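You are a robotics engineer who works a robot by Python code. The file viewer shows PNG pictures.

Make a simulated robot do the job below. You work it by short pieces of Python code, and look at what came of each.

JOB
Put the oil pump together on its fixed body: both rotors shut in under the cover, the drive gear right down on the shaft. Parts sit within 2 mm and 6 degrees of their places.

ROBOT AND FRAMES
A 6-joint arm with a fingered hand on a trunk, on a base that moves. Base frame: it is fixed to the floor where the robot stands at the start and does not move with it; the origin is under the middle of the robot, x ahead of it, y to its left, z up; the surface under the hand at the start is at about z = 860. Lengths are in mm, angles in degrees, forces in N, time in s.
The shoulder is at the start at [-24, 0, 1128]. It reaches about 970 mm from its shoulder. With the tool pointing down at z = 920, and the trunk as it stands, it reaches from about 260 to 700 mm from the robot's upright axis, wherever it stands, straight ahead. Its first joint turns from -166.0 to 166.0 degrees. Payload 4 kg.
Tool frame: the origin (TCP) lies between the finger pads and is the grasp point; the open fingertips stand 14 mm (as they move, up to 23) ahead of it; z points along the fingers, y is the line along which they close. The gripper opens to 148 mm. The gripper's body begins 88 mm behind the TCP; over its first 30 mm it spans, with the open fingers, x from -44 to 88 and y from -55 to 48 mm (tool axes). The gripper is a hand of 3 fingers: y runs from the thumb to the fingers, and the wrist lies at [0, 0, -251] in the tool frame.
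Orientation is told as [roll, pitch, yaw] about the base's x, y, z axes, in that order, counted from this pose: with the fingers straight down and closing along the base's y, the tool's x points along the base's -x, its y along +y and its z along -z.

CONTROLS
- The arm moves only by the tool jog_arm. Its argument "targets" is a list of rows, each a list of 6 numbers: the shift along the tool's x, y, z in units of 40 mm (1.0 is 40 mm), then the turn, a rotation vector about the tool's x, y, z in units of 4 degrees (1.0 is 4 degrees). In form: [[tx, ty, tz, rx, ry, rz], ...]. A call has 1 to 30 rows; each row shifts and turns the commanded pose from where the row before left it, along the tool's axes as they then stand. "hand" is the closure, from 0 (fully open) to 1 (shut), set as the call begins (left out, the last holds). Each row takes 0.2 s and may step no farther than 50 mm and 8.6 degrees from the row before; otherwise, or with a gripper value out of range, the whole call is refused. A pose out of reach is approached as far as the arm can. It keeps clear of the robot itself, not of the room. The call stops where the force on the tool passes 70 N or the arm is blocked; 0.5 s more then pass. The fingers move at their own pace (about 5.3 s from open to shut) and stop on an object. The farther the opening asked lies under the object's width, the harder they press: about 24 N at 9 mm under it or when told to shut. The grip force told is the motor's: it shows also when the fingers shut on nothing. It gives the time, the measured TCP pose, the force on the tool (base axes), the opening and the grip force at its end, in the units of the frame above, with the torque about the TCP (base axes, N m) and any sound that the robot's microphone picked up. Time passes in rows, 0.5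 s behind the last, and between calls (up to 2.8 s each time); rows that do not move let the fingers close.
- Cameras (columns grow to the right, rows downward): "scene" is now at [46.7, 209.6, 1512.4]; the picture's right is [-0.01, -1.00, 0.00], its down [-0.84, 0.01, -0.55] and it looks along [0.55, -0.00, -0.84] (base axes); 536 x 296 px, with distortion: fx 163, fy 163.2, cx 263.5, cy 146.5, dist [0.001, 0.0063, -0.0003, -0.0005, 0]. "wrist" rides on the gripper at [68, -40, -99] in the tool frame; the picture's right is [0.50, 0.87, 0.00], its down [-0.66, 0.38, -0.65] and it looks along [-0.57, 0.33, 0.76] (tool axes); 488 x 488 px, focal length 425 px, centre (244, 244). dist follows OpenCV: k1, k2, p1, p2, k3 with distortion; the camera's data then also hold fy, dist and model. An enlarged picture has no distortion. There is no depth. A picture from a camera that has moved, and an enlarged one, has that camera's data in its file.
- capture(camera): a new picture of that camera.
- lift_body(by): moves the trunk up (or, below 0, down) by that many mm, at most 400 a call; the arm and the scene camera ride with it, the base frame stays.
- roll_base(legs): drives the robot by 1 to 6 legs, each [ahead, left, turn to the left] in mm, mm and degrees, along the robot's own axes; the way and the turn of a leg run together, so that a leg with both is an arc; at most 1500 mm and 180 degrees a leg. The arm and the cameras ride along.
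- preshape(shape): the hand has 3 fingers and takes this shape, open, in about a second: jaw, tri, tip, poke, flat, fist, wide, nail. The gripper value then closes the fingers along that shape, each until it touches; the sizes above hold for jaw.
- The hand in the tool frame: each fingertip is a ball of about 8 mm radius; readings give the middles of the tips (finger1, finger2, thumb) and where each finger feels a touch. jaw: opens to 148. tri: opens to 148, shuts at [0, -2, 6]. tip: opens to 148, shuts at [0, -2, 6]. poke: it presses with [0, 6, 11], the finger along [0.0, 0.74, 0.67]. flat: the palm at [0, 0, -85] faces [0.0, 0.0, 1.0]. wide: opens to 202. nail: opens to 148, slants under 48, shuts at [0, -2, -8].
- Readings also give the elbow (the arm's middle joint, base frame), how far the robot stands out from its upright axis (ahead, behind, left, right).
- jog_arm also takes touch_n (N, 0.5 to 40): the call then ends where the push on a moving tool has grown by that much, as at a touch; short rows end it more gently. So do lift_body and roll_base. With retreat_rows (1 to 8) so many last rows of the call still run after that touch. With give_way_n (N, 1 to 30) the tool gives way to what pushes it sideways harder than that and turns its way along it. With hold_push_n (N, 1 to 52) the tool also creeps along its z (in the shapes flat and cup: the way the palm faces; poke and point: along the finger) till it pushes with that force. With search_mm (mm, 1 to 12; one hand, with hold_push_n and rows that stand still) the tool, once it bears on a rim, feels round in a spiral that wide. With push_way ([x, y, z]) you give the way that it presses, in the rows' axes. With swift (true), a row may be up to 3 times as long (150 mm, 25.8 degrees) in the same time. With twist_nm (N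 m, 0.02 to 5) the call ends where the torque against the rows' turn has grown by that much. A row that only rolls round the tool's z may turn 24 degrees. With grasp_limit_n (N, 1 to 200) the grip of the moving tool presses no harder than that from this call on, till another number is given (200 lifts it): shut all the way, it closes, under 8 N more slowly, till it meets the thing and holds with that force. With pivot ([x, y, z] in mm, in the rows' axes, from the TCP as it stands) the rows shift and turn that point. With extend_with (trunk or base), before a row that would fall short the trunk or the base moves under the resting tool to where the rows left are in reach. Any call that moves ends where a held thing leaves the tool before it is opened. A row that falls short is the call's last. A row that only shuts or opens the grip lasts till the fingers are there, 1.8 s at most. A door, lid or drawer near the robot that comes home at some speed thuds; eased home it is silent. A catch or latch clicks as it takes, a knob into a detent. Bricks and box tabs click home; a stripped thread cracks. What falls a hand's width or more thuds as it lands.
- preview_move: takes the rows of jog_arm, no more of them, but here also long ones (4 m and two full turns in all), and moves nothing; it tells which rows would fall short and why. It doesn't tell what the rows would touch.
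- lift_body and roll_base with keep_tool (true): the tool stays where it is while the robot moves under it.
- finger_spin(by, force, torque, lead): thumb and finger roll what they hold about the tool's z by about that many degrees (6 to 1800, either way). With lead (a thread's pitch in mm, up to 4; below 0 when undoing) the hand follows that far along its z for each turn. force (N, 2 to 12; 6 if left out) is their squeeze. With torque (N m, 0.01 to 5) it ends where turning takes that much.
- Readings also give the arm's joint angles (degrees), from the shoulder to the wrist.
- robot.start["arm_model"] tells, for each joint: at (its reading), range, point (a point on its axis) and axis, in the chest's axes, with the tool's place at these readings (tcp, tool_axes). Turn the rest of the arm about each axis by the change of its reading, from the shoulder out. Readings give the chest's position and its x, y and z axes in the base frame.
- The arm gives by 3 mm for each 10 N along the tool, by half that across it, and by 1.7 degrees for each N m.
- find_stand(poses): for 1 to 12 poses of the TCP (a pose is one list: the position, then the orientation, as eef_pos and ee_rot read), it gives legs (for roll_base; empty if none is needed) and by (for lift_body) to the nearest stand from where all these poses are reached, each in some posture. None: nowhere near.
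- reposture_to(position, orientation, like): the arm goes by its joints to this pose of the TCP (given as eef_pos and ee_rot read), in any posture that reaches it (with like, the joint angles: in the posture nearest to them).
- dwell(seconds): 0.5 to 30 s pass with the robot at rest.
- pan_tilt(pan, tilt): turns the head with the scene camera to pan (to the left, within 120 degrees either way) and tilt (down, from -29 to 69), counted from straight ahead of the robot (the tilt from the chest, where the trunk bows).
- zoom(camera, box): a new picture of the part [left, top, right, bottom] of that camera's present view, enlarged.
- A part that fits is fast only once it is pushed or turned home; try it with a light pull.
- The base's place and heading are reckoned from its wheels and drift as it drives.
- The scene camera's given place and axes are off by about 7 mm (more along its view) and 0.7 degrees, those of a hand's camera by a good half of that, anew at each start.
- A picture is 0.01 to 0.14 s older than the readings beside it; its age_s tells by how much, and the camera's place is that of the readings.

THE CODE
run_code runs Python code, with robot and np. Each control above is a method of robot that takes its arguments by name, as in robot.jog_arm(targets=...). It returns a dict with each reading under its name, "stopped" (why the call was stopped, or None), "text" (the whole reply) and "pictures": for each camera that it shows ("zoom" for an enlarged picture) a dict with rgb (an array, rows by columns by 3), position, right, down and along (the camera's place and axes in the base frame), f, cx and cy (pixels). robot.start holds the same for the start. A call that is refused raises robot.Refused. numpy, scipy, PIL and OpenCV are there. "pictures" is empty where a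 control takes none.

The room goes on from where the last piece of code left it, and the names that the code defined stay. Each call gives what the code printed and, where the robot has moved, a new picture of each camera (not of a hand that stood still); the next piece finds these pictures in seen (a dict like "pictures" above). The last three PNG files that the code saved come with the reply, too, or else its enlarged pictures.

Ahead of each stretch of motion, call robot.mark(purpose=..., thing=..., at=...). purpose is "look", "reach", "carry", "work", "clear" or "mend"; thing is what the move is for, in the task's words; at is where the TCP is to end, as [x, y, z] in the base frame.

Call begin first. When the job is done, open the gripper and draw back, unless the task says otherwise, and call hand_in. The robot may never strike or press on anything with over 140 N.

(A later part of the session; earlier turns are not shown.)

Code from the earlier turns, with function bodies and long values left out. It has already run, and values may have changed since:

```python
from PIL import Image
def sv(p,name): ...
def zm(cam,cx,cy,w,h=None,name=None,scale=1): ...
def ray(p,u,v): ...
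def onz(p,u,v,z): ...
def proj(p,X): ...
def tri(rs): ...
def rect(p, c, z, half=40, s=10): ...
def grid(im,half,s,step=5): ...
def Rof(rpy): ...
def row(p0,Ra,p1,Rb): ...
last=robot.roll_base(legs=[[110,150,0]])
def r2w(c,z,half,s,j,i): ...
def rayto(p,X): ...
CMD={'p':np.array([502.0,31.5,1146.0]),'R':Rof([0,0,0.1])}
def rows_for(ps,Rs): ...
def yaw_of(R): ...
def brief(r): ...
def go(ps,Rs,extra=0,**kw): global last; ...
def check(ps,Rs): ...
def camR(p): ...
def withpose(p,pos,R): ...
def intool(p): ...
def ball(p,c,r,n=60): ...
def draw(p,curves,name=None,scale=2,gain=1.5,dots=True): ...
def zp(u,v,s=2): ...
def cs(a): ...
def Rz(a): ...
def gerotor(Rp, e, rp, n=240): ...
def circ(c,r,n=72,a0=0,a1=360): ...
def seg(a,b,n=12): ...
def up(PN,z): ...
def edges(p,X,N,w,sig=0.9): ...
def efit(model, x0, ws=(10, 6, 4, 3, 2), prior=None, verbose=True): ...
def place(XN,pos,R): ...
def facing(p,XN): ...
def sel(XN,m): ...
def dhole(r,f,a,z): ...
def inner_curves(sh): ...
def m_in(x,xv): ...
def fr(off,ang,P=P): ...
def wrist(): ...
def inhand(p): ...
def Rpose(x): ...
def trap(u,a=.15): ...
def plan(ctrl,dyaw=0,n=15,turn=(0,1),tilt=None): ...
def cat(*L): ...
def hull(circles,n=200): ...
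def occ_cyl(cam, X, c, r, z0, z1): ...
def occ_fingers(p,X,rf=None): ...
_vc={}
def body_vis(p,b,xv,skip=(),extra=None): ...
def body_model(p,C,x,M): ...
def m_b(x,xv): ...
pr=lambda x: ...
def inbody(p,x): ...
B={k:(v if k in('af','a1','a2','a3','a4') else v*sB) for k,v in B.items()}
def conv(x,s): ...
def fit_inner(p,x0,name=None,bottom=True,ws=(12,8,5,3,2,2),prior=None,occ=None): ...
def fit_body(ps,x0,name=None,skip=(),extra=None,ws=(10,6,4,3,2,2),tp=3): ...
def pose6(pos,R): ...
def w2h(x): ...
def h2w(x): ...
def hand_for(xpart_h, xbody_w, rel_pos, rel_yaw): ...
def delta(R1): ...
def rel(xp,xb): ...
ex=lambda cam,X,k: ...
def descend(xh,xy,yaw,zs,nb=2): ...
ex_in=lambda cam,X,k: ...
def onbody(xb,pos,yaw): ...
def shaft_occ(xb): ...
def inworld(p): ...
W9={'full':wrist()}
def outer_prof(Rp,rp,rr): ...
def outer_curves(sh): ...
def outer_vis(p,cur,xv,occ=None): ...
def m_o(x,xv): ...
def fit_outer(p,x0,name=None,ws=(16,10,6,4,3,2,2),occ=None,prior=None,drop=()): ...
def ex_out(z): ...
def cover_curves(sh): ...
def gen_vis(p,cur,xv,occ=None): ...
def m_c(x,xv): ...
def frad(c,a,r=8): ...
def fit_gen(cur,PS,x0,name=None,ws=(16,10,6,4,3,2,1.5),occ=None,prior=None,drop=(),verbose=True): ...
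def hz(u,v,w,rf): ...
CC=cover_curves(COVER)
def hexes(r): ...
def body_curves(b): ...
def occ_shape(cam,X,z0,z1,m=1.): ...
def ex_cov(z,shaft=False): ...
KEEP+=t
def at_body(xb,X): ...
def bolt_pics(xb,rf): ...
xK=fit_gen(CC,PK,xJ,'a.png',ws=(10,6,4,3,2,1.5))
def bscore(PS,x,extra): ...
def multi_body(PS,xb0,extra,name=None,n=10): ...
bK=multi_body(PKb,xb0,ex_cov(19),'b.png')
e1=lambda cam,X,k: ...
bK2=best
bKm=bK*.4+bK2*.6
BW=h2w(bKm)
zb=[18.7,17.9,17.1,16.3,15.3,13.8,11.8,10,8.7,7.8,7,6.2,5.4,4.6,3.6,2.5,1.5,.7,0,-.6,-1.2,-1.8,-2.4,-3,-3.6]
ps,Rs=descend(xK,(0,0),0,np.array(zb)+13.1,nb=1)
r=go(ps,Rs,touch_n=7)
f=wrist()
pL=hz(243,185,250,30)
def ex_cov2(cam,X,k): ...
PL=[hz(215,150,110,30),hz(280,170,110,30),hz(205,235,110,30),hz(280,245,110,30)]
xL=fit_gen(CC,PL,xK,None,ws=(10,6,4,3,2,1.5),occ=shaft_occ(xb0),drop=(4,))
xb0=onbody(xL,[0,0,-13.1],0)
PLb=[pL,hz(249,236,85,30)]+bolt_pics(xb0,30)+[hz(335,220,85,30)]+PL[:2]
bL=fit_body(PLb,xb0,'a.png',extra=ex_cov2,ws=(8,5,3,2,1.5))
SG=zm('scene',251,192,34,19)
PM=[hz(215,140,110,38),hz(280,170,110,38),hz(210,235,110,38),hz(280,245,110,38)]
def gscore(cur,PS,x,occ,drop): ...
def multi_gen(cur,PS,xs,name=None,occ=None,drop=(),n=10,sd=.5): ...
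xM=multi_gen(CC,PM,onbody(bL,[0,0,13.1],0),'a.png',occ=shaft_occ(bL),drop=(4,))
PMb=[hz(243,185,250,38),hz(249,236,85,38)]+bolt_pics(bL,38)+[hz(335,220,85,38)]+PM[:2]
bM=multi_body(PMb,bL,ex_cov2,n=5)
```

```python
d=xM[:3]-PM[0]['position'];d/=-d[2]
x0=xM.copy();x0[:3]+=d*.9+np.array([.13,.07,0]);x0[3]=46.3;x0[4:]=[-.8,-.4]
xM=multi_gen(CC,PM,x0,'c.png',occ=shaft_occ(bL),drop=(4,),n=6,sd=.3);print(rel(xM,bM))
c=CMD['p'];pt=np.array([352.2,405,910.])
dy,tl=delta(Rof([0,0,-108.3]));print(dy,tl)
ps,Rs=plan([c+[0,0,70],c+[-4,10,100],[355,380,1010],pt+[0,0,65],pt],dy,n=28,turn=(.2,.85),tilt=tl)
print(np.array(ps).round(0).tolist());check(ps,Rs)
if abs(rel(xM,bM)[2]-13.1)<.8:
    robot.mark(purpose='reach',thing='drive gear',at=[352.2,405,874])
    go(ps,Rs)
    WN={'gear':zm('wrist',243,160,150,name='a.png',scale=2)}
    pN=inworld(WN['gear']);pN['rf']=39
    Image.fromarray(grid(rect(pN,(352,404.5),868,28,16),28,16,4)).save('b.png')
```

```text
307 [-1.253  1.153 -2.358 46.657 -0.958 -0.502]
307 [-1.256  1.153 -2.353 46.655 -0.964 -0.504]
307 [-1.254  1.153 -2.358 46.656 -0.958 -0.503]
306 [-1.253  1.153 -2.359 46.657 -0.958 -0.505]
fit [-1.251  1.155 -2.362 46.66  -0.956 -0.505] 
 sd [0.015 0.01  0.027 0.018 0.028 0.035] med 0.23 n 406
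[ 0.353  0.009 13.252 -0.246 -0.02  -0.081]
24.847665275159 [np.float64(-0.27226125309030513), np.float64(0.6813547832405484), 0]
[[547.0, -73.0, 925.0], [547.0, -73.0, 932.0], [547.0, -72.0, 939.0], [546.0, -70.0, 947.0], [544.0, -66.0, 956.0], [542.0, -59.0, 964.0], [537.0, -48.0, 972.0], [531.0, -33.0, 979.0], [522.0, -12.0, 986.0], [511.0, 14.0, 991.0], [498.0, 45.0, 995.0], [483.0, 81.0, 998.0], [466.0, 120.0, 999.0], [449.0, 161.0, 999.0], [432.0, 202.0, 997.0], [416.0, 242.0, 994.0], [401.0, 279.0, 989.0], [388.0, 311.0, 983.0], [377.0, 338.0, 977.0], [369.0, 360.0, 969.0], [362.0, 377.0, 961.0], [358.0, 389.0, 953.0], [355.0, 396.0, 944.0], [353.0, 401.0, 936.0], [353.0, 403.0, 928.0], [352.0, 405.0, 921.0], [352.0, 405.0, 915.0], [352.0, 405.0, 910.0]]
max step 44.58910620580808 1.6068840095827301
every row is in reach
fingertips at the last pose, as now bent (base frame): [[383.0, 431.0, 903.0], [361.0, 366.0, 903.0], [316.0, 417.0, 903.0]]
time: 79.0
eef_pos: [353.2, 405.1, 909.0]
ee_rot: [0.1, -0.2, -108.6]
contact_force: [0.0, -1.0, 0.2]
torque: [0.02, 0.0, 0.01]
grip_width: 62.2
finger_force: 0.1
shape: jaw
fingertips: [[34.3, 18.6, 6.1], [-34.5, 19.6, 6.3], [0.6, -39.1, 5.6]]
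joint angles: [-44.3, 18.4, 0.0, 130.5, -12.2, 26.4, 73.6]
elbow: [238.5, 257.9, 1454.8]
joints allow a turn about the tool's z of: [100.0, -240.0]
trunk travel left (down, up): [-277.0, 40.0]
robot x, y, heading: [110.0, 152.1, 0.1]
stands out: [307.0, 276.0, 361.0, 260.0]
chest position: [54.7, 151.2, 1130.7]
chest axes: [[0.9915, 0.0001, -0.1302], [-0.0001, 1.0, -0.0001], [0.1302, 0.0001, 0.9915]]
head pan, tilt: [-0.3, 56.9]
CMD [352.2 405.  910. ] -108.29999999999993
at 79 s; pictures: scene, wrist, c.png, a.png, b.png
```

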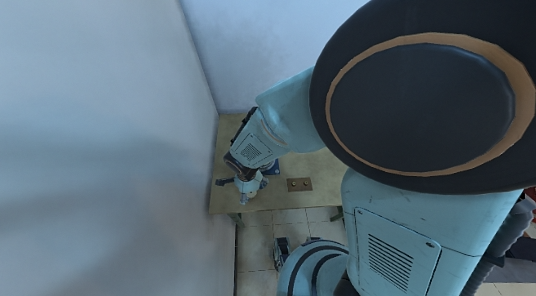

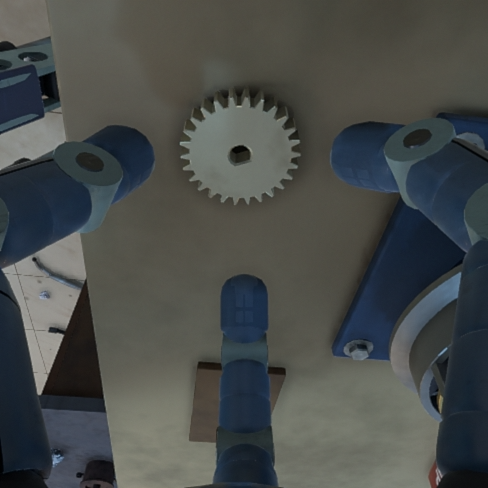

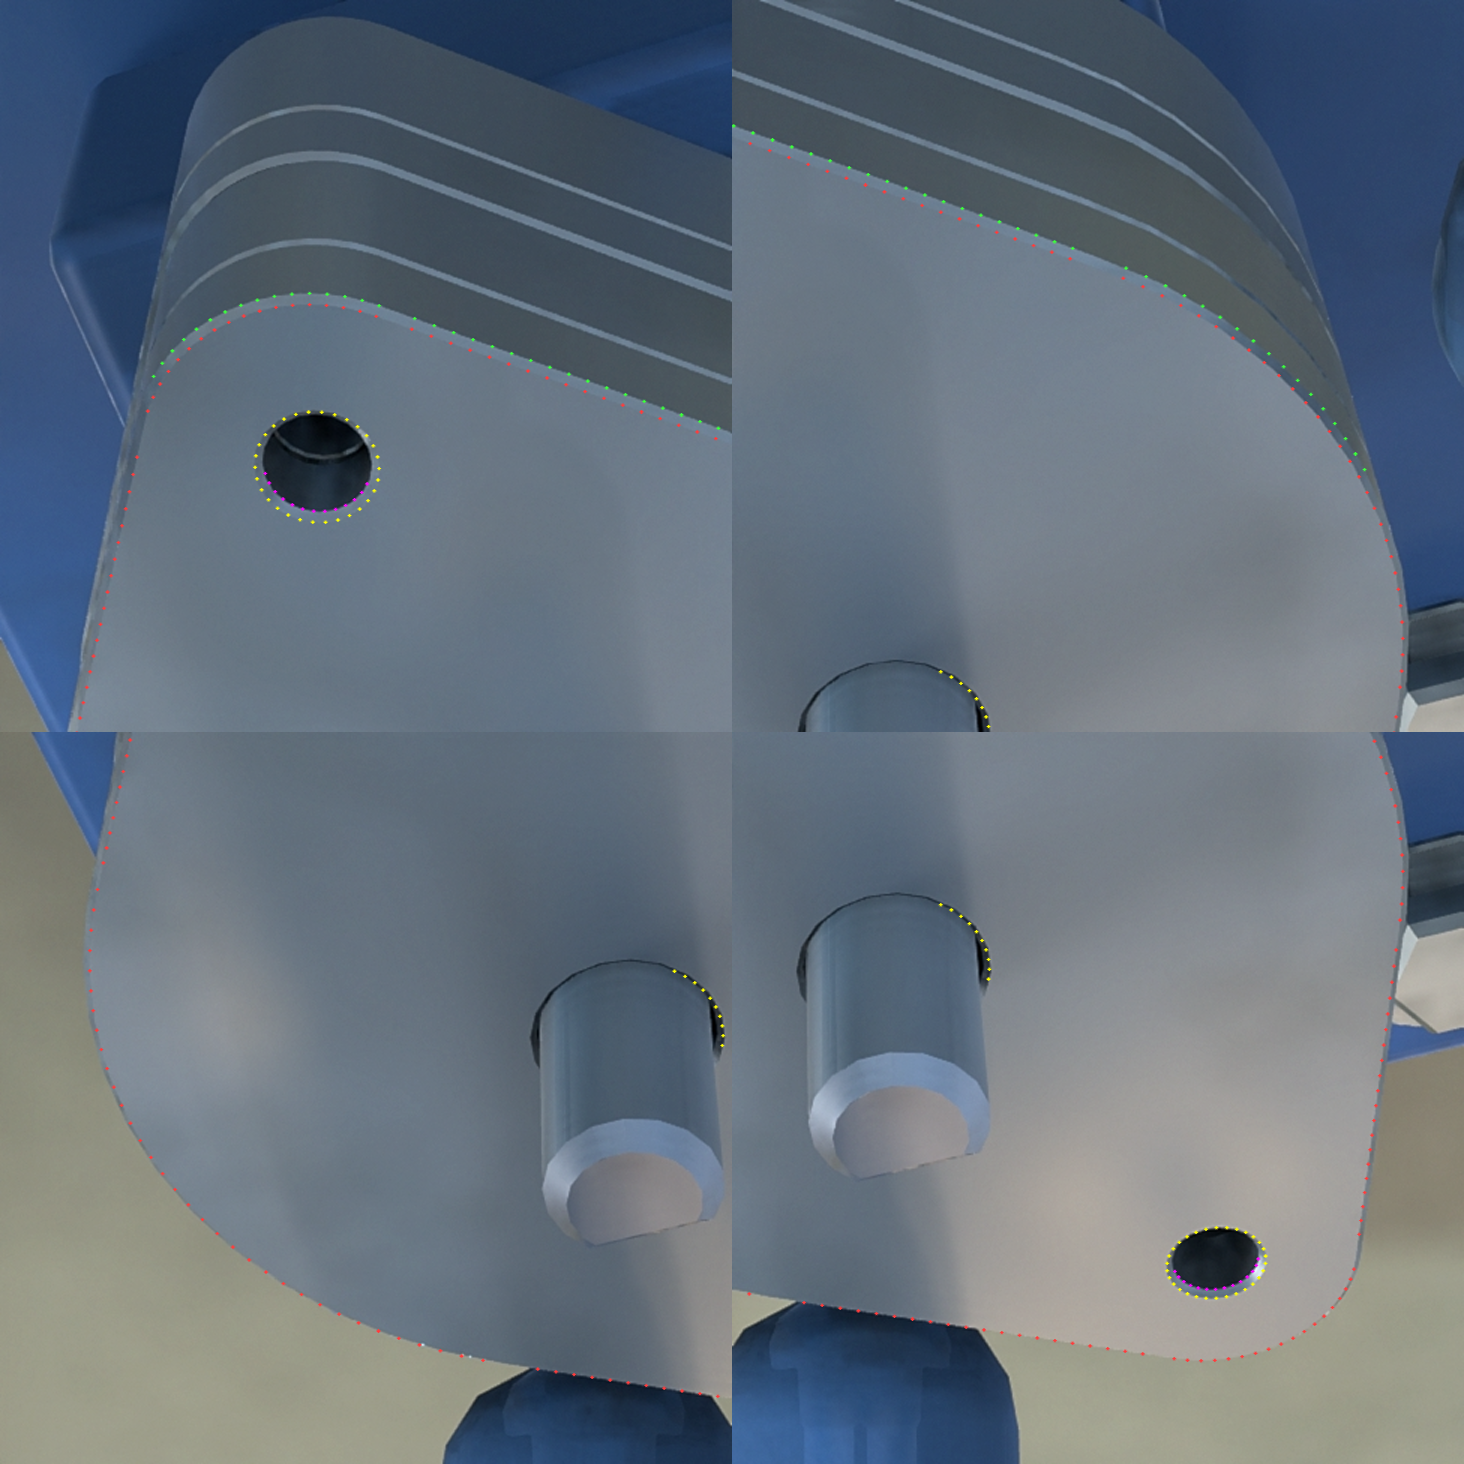

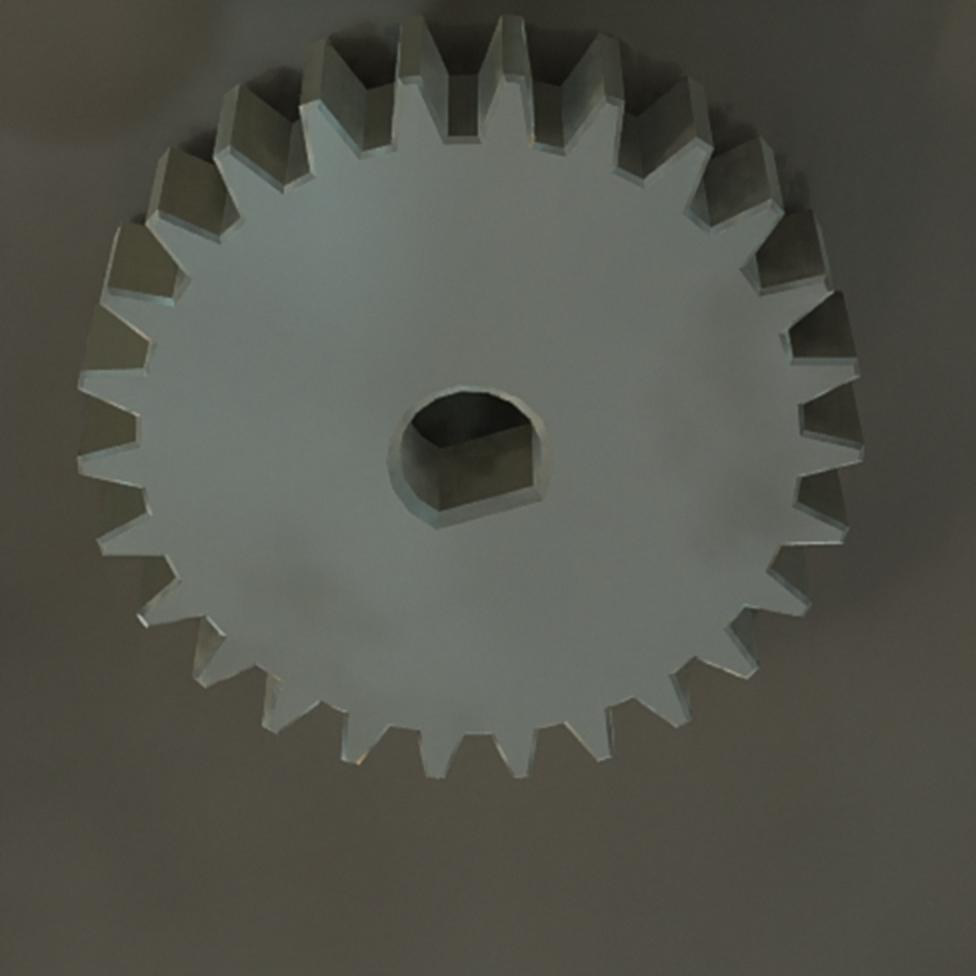

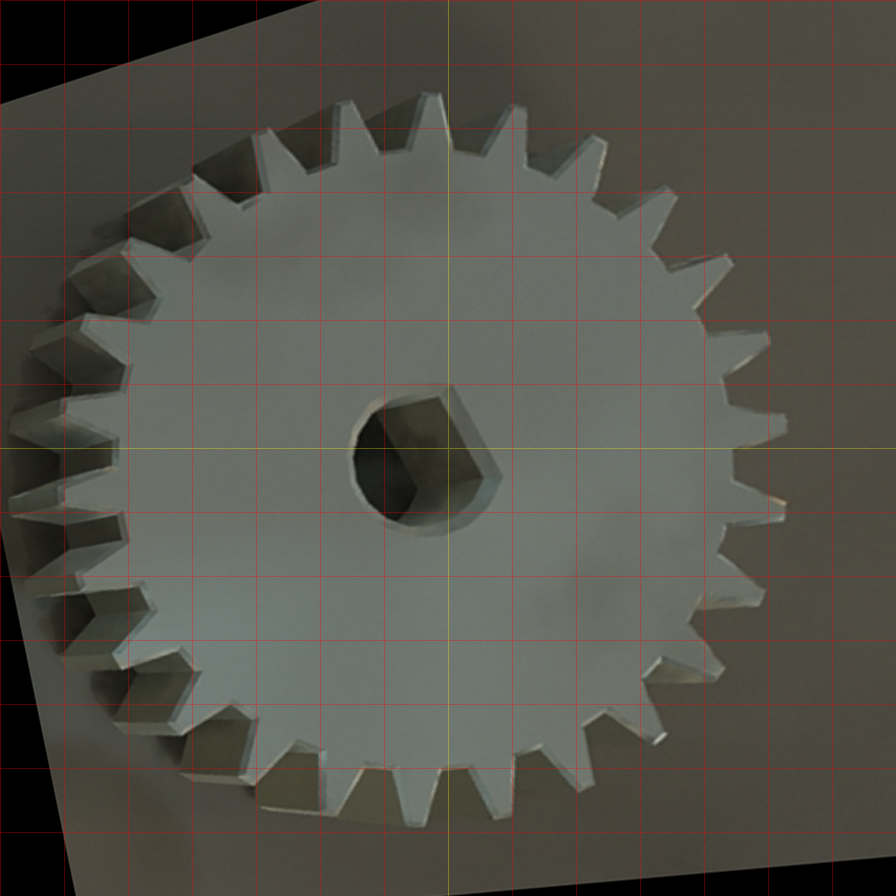

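```python
def gear_poly(rr,rt,wr,wt,ph,off=0):
    V=[]
    for k in range(26):
        a=ph+k*360/26;V+=[rr*cs(a-wr),rt*cs(a-wt),rt*cs(a+wt),rr*cs(a+wr)]
    V=np.array(V);E=np.roll(V,-1,0)-V;N=np.c_[E[:,1],-E[:,0]];N/=np.linalg.norm(N,axis=1)[:,None]
    P=[];Q=[]
    for j,ts in enumerate(((.25,.5,.75),(.5,),(.25,.5,.75),(.35,.65))):
        for t in ts: P.append(V[j::4]+E[j::4]*t+N[j::4]*off);Q.append(N[j::4])
    return np.vstack(P),np.vstack(Q)
def gear_curves(sh):
    rr,rt,wr,wt,ph,c,rh,fl,ch,H=sh
    G=gear_poly(rr,rt,wr,wt,ph)
    return [up(gear_poly(rr,rt,wr,wt,ph,-c),0),up(G,-c),dhole(rh+ch,fl+ch,0,0),dhole(rh,fl,0,-ch),up((G[0][78:104],G[1][78:104]),-H)]
PS=[inworld(zm('wrist',u,v,85)) for u,v in((215,125),(266,125),(215,172),(266,172))];KEEP+=PS
def m_g(x,xv):
    out=[];cur=gear_curves(x[6:])
    for p in PS:
        key=(id(p),'g',tuple(xv))
        if key not in _vc:_vc[key]=gen_vis(p,gear_curves(xv[6:]),xv[:6])
        out+=[(p,)+sel(place(c,x[:3],Rpose(x)),k) for c,k in zip(cur,_vc[key]) if k.any()]
    return out
g0=r2w((352,404.5),868,28,16,426,459)
x0=[*g0,-61.7,0,0,19.55,22.95,4.6,1.45,5.5,.3,4.1,2.95,.7,8.3]
x=efit(m_g,x0,ws=(4,3,2,2),prior=lambda x:[(x[2]-868)*100,x[4]*20,x[5]*20,(x[11]-.3)*1000])
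x=efit(m_g,x,ws=(2,1.5),prior=lambda x:[(x[2]-868)*100,x[4]*3,x[5]*3])
ims=[draw(p,[c[1] for c in m_g(x,x) if c[0] is p],scale=1.5,gain=1.4) for p in PS]
Image.fromarray(np.vstack([np.hstack(ims[:2]),np.hstack(ims[2:])])).save('a.png')
GW=x[:6].copy();GEAR0=x[6:].copy()
g9=multi_gen(gear_curves(GEAR0),[W9['gear']],np.array([352.2,404.6,868,GW[3],0,0]),'b.png',n=6,sd=.3)
print('table by outer rotor',870.5-12.38,'gear bottom in same view',g9[2]-GEAR0[-1])
```

```text
fit [351.375 405.861 868.    -61.078   0.007  -0.001  19.525  23.02    4.607   1.509   4.482   0.3     4.16    2.965   0.734   8.852] 
 sd [0.004 0.005 0.005 0.123 0.023 0.023 0.006 0.008 0.032 0.027 0.123 0.001 0.006 0.006 0.004 0.04 ] med 0.26 n 829
fit [351.376 405.857 868.    -61.078   0.05    0.033  19.539  23.038   4.607   1.533   4.471   0.317   4.16    2.962   0.735   8.811] 
 sd [0.004 0.005 0.005 0.126 0.036 0.044 0.007 0.008 0.028 0.024 0.124 0.004 0.005 0.006 0.004 0.041] med 0.26 n 826
353 [351.38  404.044 867.299 -61.438  -0.035   0.069]
352 [351.384 404.046 867.302 -61.439  -0.036   0.066]
352 [351.381 404.045 867.301 -61.437  -0.036   0.068]
352 [351.382 404.045 867.301 -61.437  -0.038   0.065]
fit [351.335 404.021 867.261 -61.442  -0.039   0.076] 
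 sd [0.082 0.051 0.075 0.027 0.031 0.031] med 0.21 n 424
table by outer rotor 858.12 gear bottom in same view 858.4505123381139
at 79 s; pictures: a.png, b.png
```

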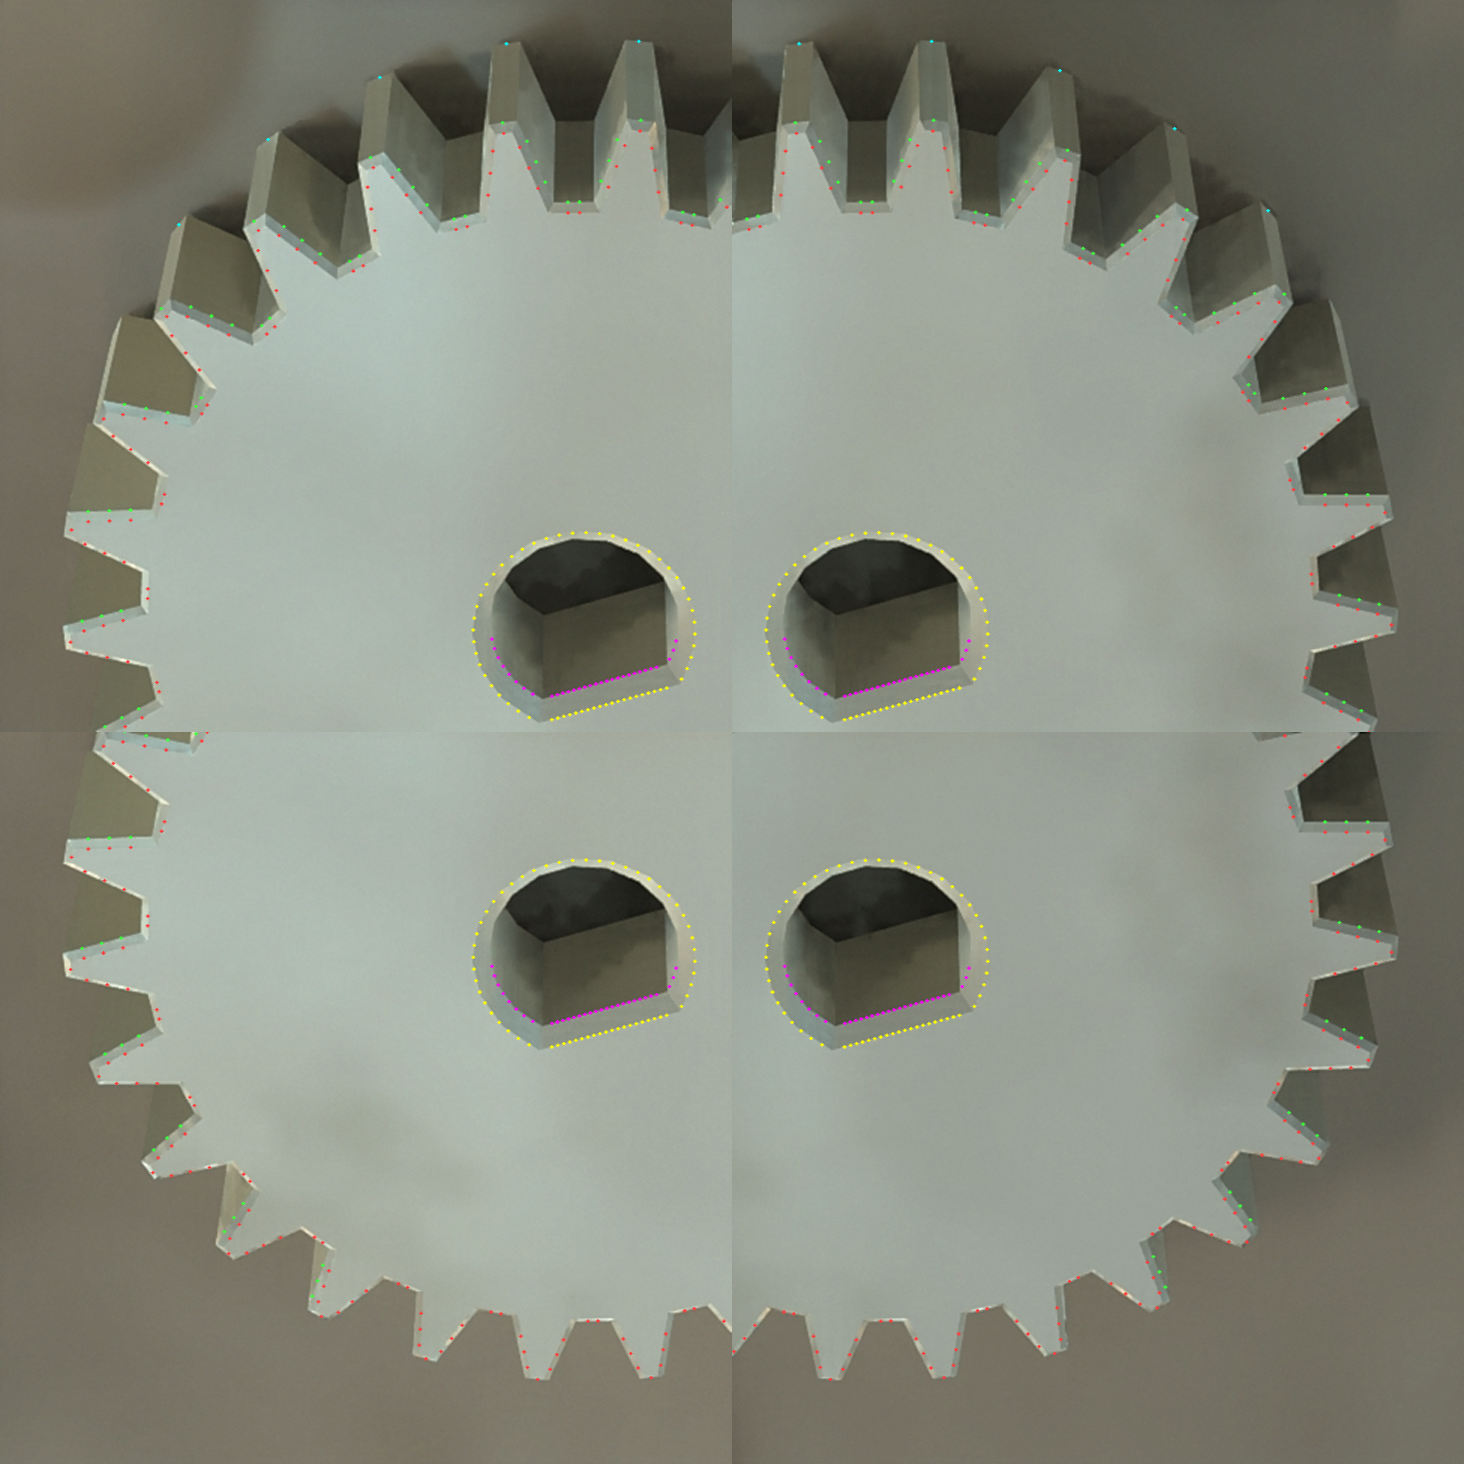

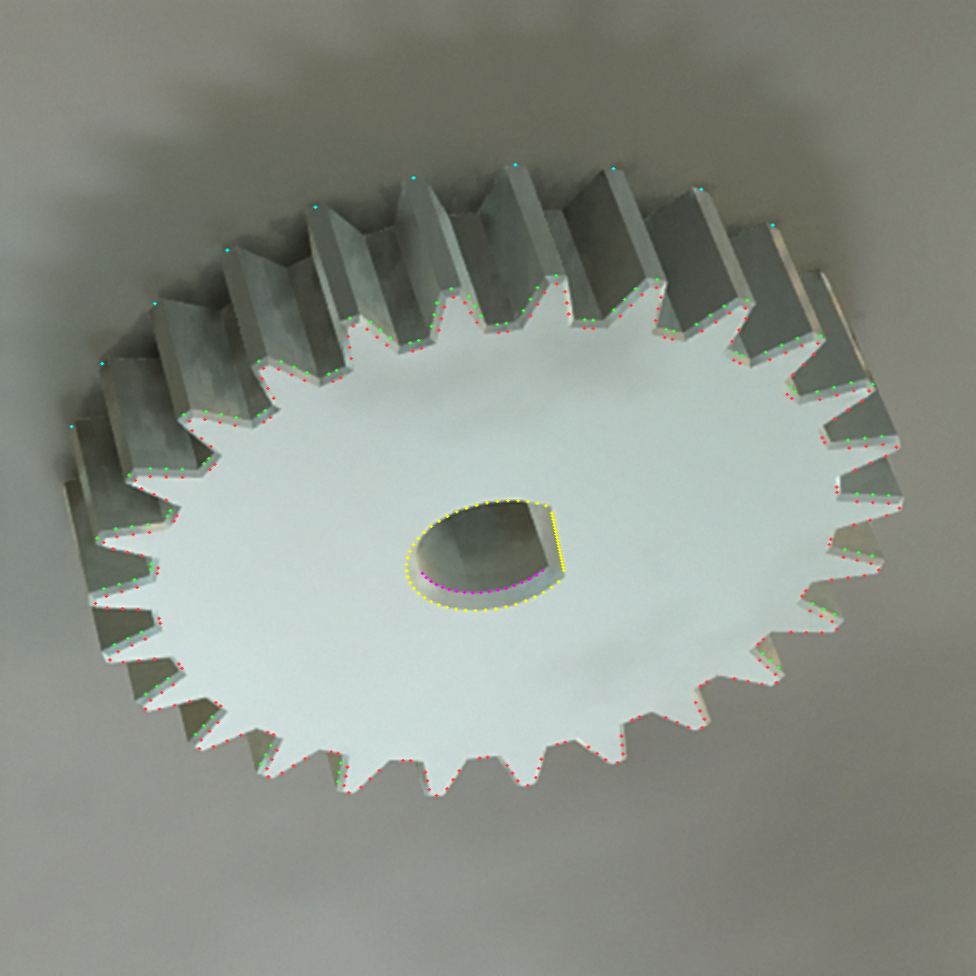

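```python
GEAR=GEAR0*np.where([1,1,0,0,0,1,1,1,1,1],1.005,1);GC_=gear_curves(GEAR)
GW[:3]=PS[0]['position']+(GW[:3]-PS[0]['position'])*1.005;GW[4:]=0
pt=np.array([*GW[:2],877])-Rz(-112)@[.4,.8,0]
robot.mark(purpose='reach',thing='drive gear',at=[pt[0],pt[1],874.5])
ps,Rs=plan([pt+[0,0,20],pt+[0,0,3],pt],-3.7,n=8,turn=(0,.7))
for k in range(1,13): ps.append(pt-[0,0,.6*k]);Rs.append(Rs[-1])
r=go(ps,Rs,hand=0.625,touch_n=3)
f=wrist()
if r['stopped']: CMD['p'][2]=(r['eef_pos'][2]+f['position'][2]-99.3)/2
pO=hz(243,200,190,36)
xO=fit_gen(GC_,[pO],w2h(GW),'a.png',ws=(10,6,4,3,2,1.5))
```

```text
time: 81.8
eef_pos: [352.6, 407.4, 875.3]
ee_rot: [0.0, -0.3, -111.9]
contact_force: [-0.1, -0.7, 0.2]
torque: [-0.01, -0.02, -0.01]
grip_width: 54.5
finger_force: 0.1
shape: jaw
fingertips: [[31.6, 16.7, 5.6], [-30.6, 17.8, 6.0], [0.5, -35.4, 5.8]]
touch: [[31.2, 17.0, 14.7], -, -]
joint angles: [-44.0, 23.6, 0.0, 130.5, -14.9, 21.3, 79.5]
elbow: [257.6, 276.8, 1436.2]
joints allow a turn about the tool's z of: [90.0, -250.0]
trunk travel left (down, up): [-277.0, 40.0]
robot x, y, heading: [110.0, 152.1, 0.1]
stands out: [307.0, 276.0, 363.0, 260.0]
chest position: [54.7, 151.1, 1130.7]
chest axes: [[0.9915, 0.0001, -0.1302], [-0.0001, 1.0, 0.0], [0.1302, 0.0, 0.9915]]
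head pan, tilt: [-0.3, 56.9]
stopped in row 11: the force on the tool changed by as much as was asked; the commanded pose now lies on the row's line, as far along as the tool got
CMD [350.861 406.135 869.8  ] -111.99999999999996
fit [ 0.665 -0.015 -8.268 50.468 -0.156  0.335] 
 sd [0.041 0.027 0.069 0.035 0.066 0.06 ] med 0.25 n 420
at 82 s; pictures: scene, wrist, a.png
```

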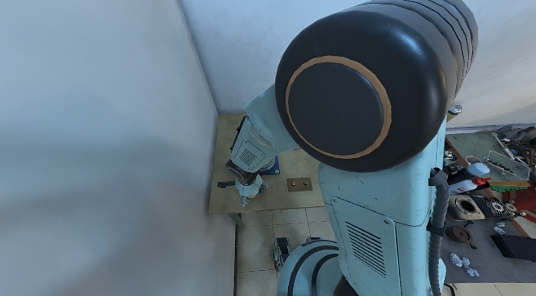

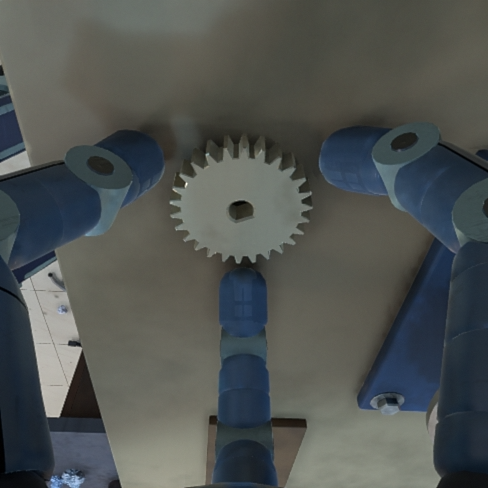

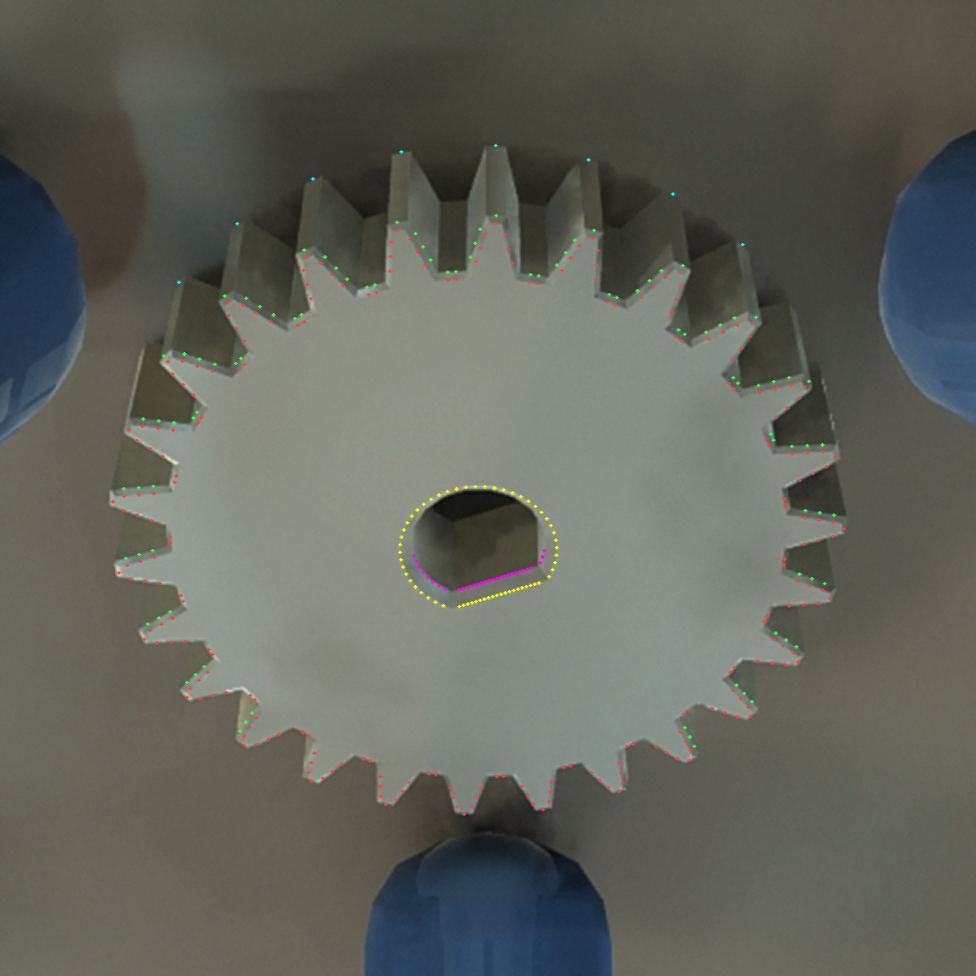

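```python
go([CMD['p']-[0,0,1.1]],[CMD['R']],extra=5,hand=1.0,grasp_limit_n=13)
pP=hz(243,200,190,28)
xP=fit_gen(GC_,[pP],xO+[0,.8,.5,0,0,0],'a.png',ws=(16,10,6,4,3,2,1.5))
```

```text
time: 83.0
eef_pos: [352.5, 406.8, 875.1]
ee_rot: [0.0, -0.3, -111.9]
contact_force: [0.2, -0.1, 0.6]
mean force: [0.3, -0.12, 2.88]
torque: [0.0, -0.04, -0.03]
grip_width: 40.8
finger_force: 13.4
shape: jaw
fingertips: [[24.3, 14.1, 4.8], [-24.0, 13.9, 6.4], [0.1, -27.2, 4.8]]
touch: [[20.0, 11.9, 5.6], [-18.5, 12.8, 5.3], [-1.0, -22.4, 5.7]]
joint angles: [-44.0, 23.7, 0.0, 130.5, -15.0, 21.2, 79.7]
elbow: [258.6, 280.7, 1434.3]
joints allow a turn about the tool's z of: [90.0, -250.0]
trunk travel left (down, up): [-277.0, 40.0]
robot x, y, heading: [110.0, 152.1, 0.1]
stands out: [303.0, 276.0, 363.0, 260.0]
chest position: [54.7, 151.1, 1130.7]
chest axes: [[0.9915, 0.0001, -0.1302], [-0.0001, 1.0, 0.0001], [0.1302, 0.0, 0.9915]]
head pan, tilt: [-0.3, 56.9]
CMD [350.861 406.135 874.45 ] -111.99999999999996
fit [ 0.097  0.823 -7.355 53.147  0.339  0.216] 
 sd [0.055 0.034 0.091 0.036 0.076 0.073] med 0.25 n 312
at 83 s; pictures: scene, wrist, a.png
```

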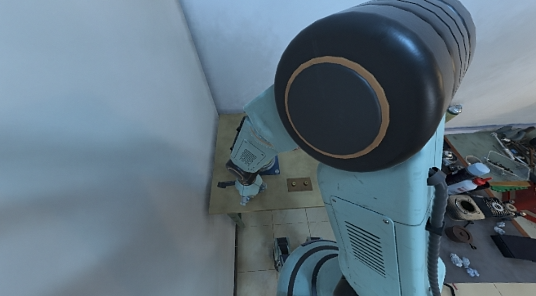

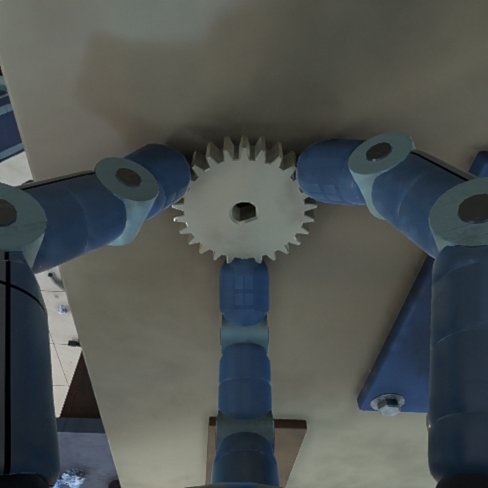

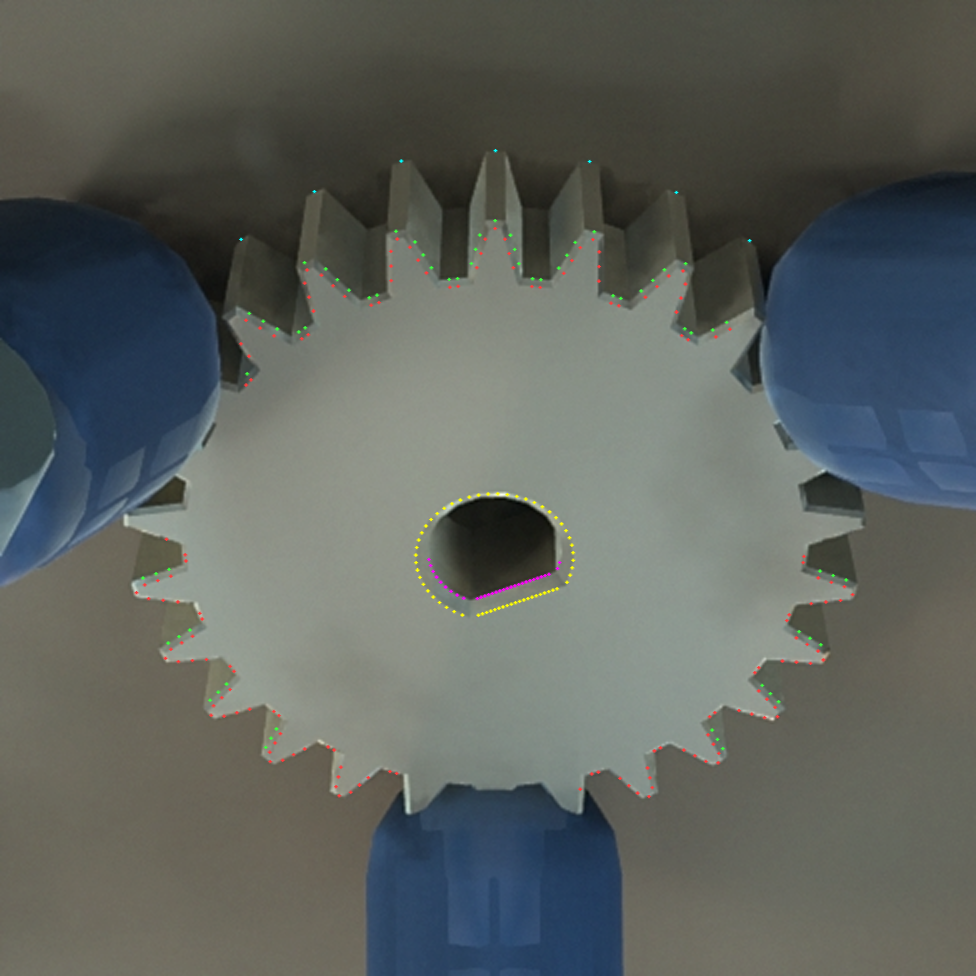

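```python
BW=np.array([549.2,-72.7,903.8,-86.3,0,0])
robot.mark(purpose='carry',thing='drive gear',at=[549,-74.5,933])
c=CMD['p'].copy()
go([c+[0,0,z] for z in (3,9,17,25)],[CMD['R']]*4)
pQ=hz(243,200,190,28)
xQ=fit_gen(GC_,[pQ],xP,'c.png',ws=(12,8,6,4,3,2,1.5))
if np.linalg.norm(xQ[:3]-xP[:3])<1 and np.linalg.norm(xQ[4:]-xP[4:])<2 and last['grip_width']>38:
    pt,Rt=hand_for(xQ,BW,[B['e'],0,34+8.86],0);dy,tl=delta(Rt);print(pt,dy,tl)
    c=CMD['p']
    ps,Rs=plan([c+[0,0,90],[356,380,1020],[pt[0],pt[1],1020],pt+[0,0,45],pt],dy,n=27,turn=(.2,.85),tilt=tl)
    check(ps,Rs)
    go(ps,Rs)
    pR=hz(243,200,190,28)
    xR=fit_gen(GC_,[pR],xQ,'a.png',ws=(12,8,6,4,3,2,1.5))
    pRb=hz(243,120,200,28);draw(pRb,[],'b.png',gain=1.2)
```

```text
time: 84.3
eef_pos: [351.2, 404.9, 898.7]
ee_rot: [0.0, -0.3, -111.9]
contact_force: [-0.3, -0.2, -1.0]
torque: [0.03, 0.02, 0.0]
grip_width: 40.8
finger_force: 13.1
shape: jaw
fingertips: [[24.3, 14.1, 4.8], [-24.0, 13.9, 6.4], [0.1, -27.2, 4.8]]
touch: [[20.3, 11.0, 5.9], [-19.0, 11.5, 6.0], [-0.9, -22.0, 6.0]]
joint angles: [-44.4, 19.9, 0.0, 130.6, -12.9, 24.9, 77.8]
elbow: [244.9, 263.7, 1450.4]
joints allow a turn about the tool's z of: [90.0, -250.0]
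trunk travel left (down, up): [-277.0, 40.0]
robot x, y, heading: [110.0, 152.1, 0.1]
stands out: [302.0, 276.0, 363.0, 260.0]
chest position: [54.7, 151.1, 1130.7]
chest axes: [[0.9915, 0.0001, -0.1301], [-0.0001, 1.0, 0.0], [0.1301, 0.0, 0.9915]]
head pan, tilt: [-0.3, 56.9]
CMD [350.861 406.135 899.45 ] -111.99999999999996
fit [ 0.137  0.859 -7.439 53.164  0.404  0.139] 
 sd [0.054 0.032 0.088 0.035 0.072 0.075] med 0.24 n 314
[548.935 -74.176 954.104] -27.464319441529103 [np.float64(0.21656907870388092), np.float64(0.3684534106599712), 0]
max step 46.93390177710272 1.8413034597725721
every row is in reach
fingertips at the last pose, as now bent (base frame): [[577.0, -70.0, 951.0], [540.0, -101.0, 950.0], [532.0, -54.0, 951.0]]
time: 90.1
eef_pos: [548.4, -74.8, 957.2]
ee_rot: [-0.1, -0.3, -139.5]
contact_force: [0.1, -0.1, -0.8]
torque: [-0.03, -0.01, 0.01]
grip_width: 40.8
finger_force: 13.0
shape: jaw
fingertips: [[24.3, 14.1, 4.8], [-24.0, 13.9, 6.4], [0.1, -27.2, 4.8]]
touch: [[20.3, 11.5, 5.0], [-19.3, 12.3, 5.6], [-1.5, -21.6, 6.0]]
joint angles: [26.4, 27.2, 0.0, 99.6, 4.2, 46.8, 20.4]
elbow: [306.9, 61.1, 1417.2]
joints allow a turn about the tool's z of: [150.0, -190.0]
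trunk travel left (down, up): [-277.0, 40.0]
robot x, y, heading: [110.0, 152.1, 0.1]
stands out: [509.0, 276.0, 335.0, 292.0]
chest position: [54.7, 151.1, 1130.7]
chest axes: [[0.9915, 0.0001, -0.1302], [-0.0001, 1.0, 0.0], [0.1302, 0.0, 0.9915]]
head pan, tilt: [-0.3, 56.9]
CMD [548.935 -74.176 954.104] -139.46382835792653
fit [ 0.489  0.624 -7.511 52.468  0.833  0.406] 
 sd [0.056 0.034 0.092 0.039 0.086 0.077] med 0.24 n 310
at 90 s; pictures: scene, wrist, c.png, a.png, b.png
```

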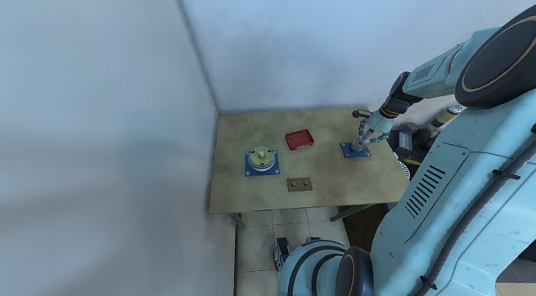

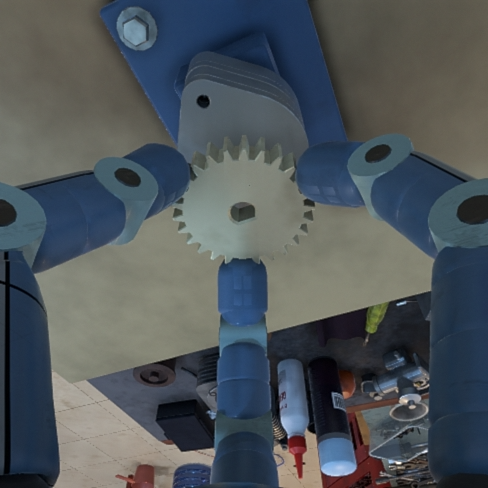

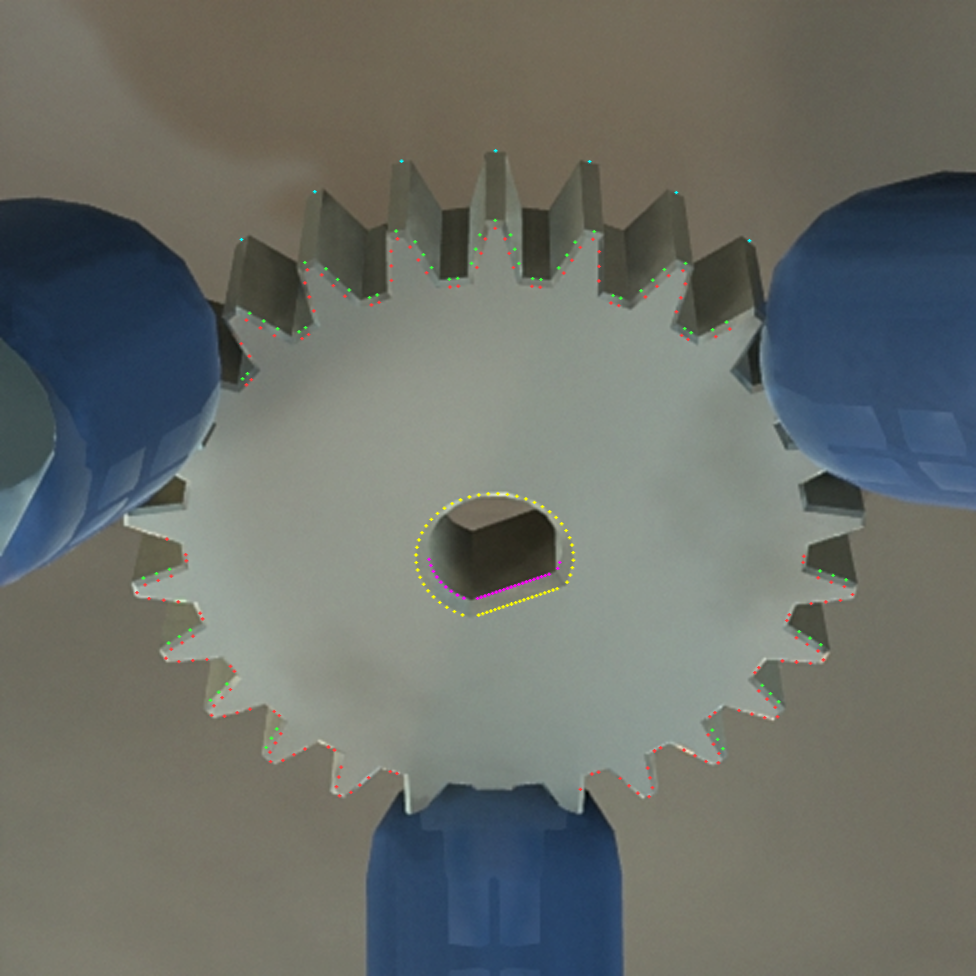

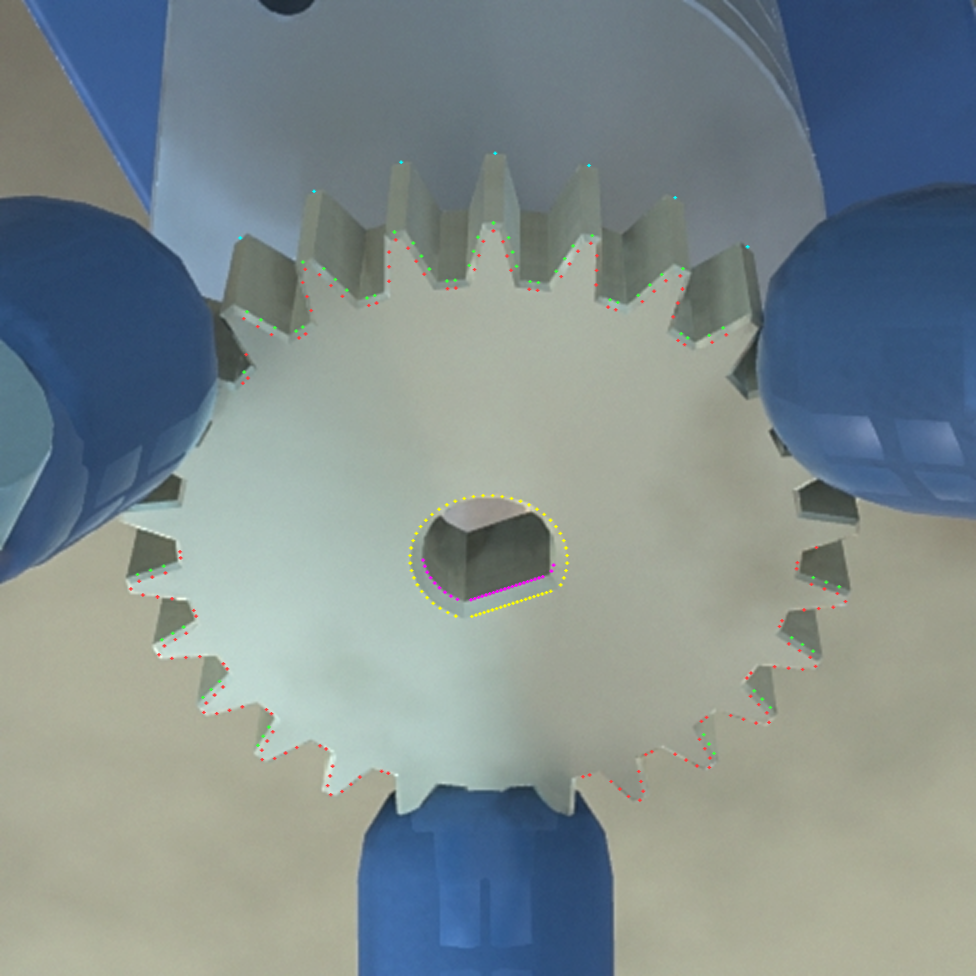

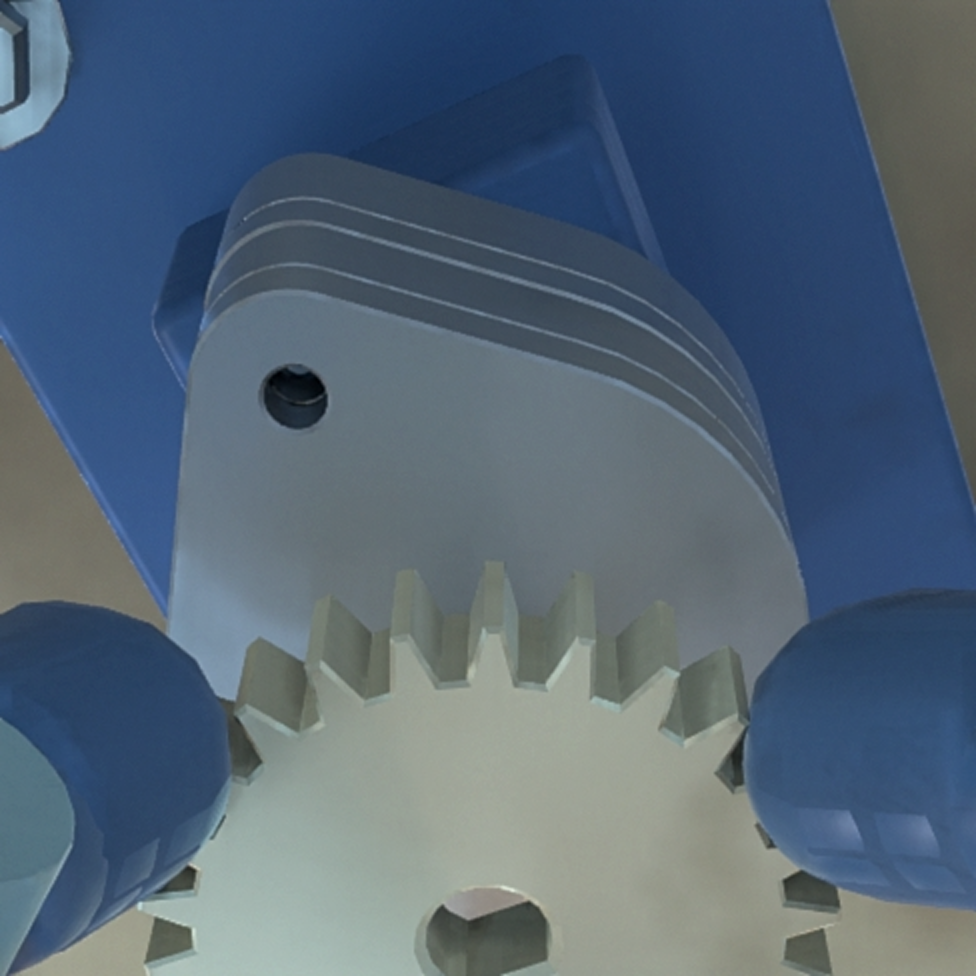

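```python
_vc.clear()
def gear_occ(xg):
    R=Rpose(xg);return lambda p,X: occ_cyl(R.T@(p['position']-xg[:3]),(X-xg[:3])@R,(0,0),23.8,-8.9,0)
PR=[hz(212,92,85,28),hz(270,105,85,28),hz(200,135,85,28),hz(285,135,85,28)]
xb0=w2h(BW);xc0=onbody(xb0,[.2,0,13.15],-.2)
xc1=fit_gen(CC,[pRb],xc0,occ=gear_occ(xR),ws=(14,10,6,4),prior=lambda x:[(x[4]-xc0[4])*10,(x[5]-xc0[5])*10])
cR=multi_gen(CC,PR,xc1,'a.png',occ=gear_occ(xR),n=24,sd=.9)
print(h2w(cR),rel(xR,cR))
pb=bolt_pics(xb0,28)[0];xb1=onbody(cR,[-.2,0,-13.15],.2)
draw(pb,[body_model(pb,body_curves(B),xb1,body_vis(pb,B,xb1,(),ex_cov2))[1]],'b.png',gain=1.1);
```

```text
fit [ -2.584  -0.94  -36.959  53.411   0.412   0.108] 
 sd [0.056 0.029 0.218 0.107 0.05  0.056] med 1.06 n 229
271 [ -1.824  -0.61  -38.749  52.752   0.165   0.322]
229 [ -2.144  -0.928 -37.657  52.863   0.334   0.202]
226 [ -2.153  -0.925 -37.635  52.924   0.506   0.237]
212 [ -2.254  -0.916 -37.341  53.189   1.359   0.408]
fit [ -1.807  -0.605 -38.806  52.745   0.116   0.31 ] 
 sd [0.02  0.011 0.073 0.028 0.059 0.029] med 0.21 n 362
[549.666 -72.395 915.3   -86.72    0.329   0.058] [ 2.316 -0.91  31.304 -0.276  0.51  -0.512]
at 90 s; pictures: a.png, b.png
```

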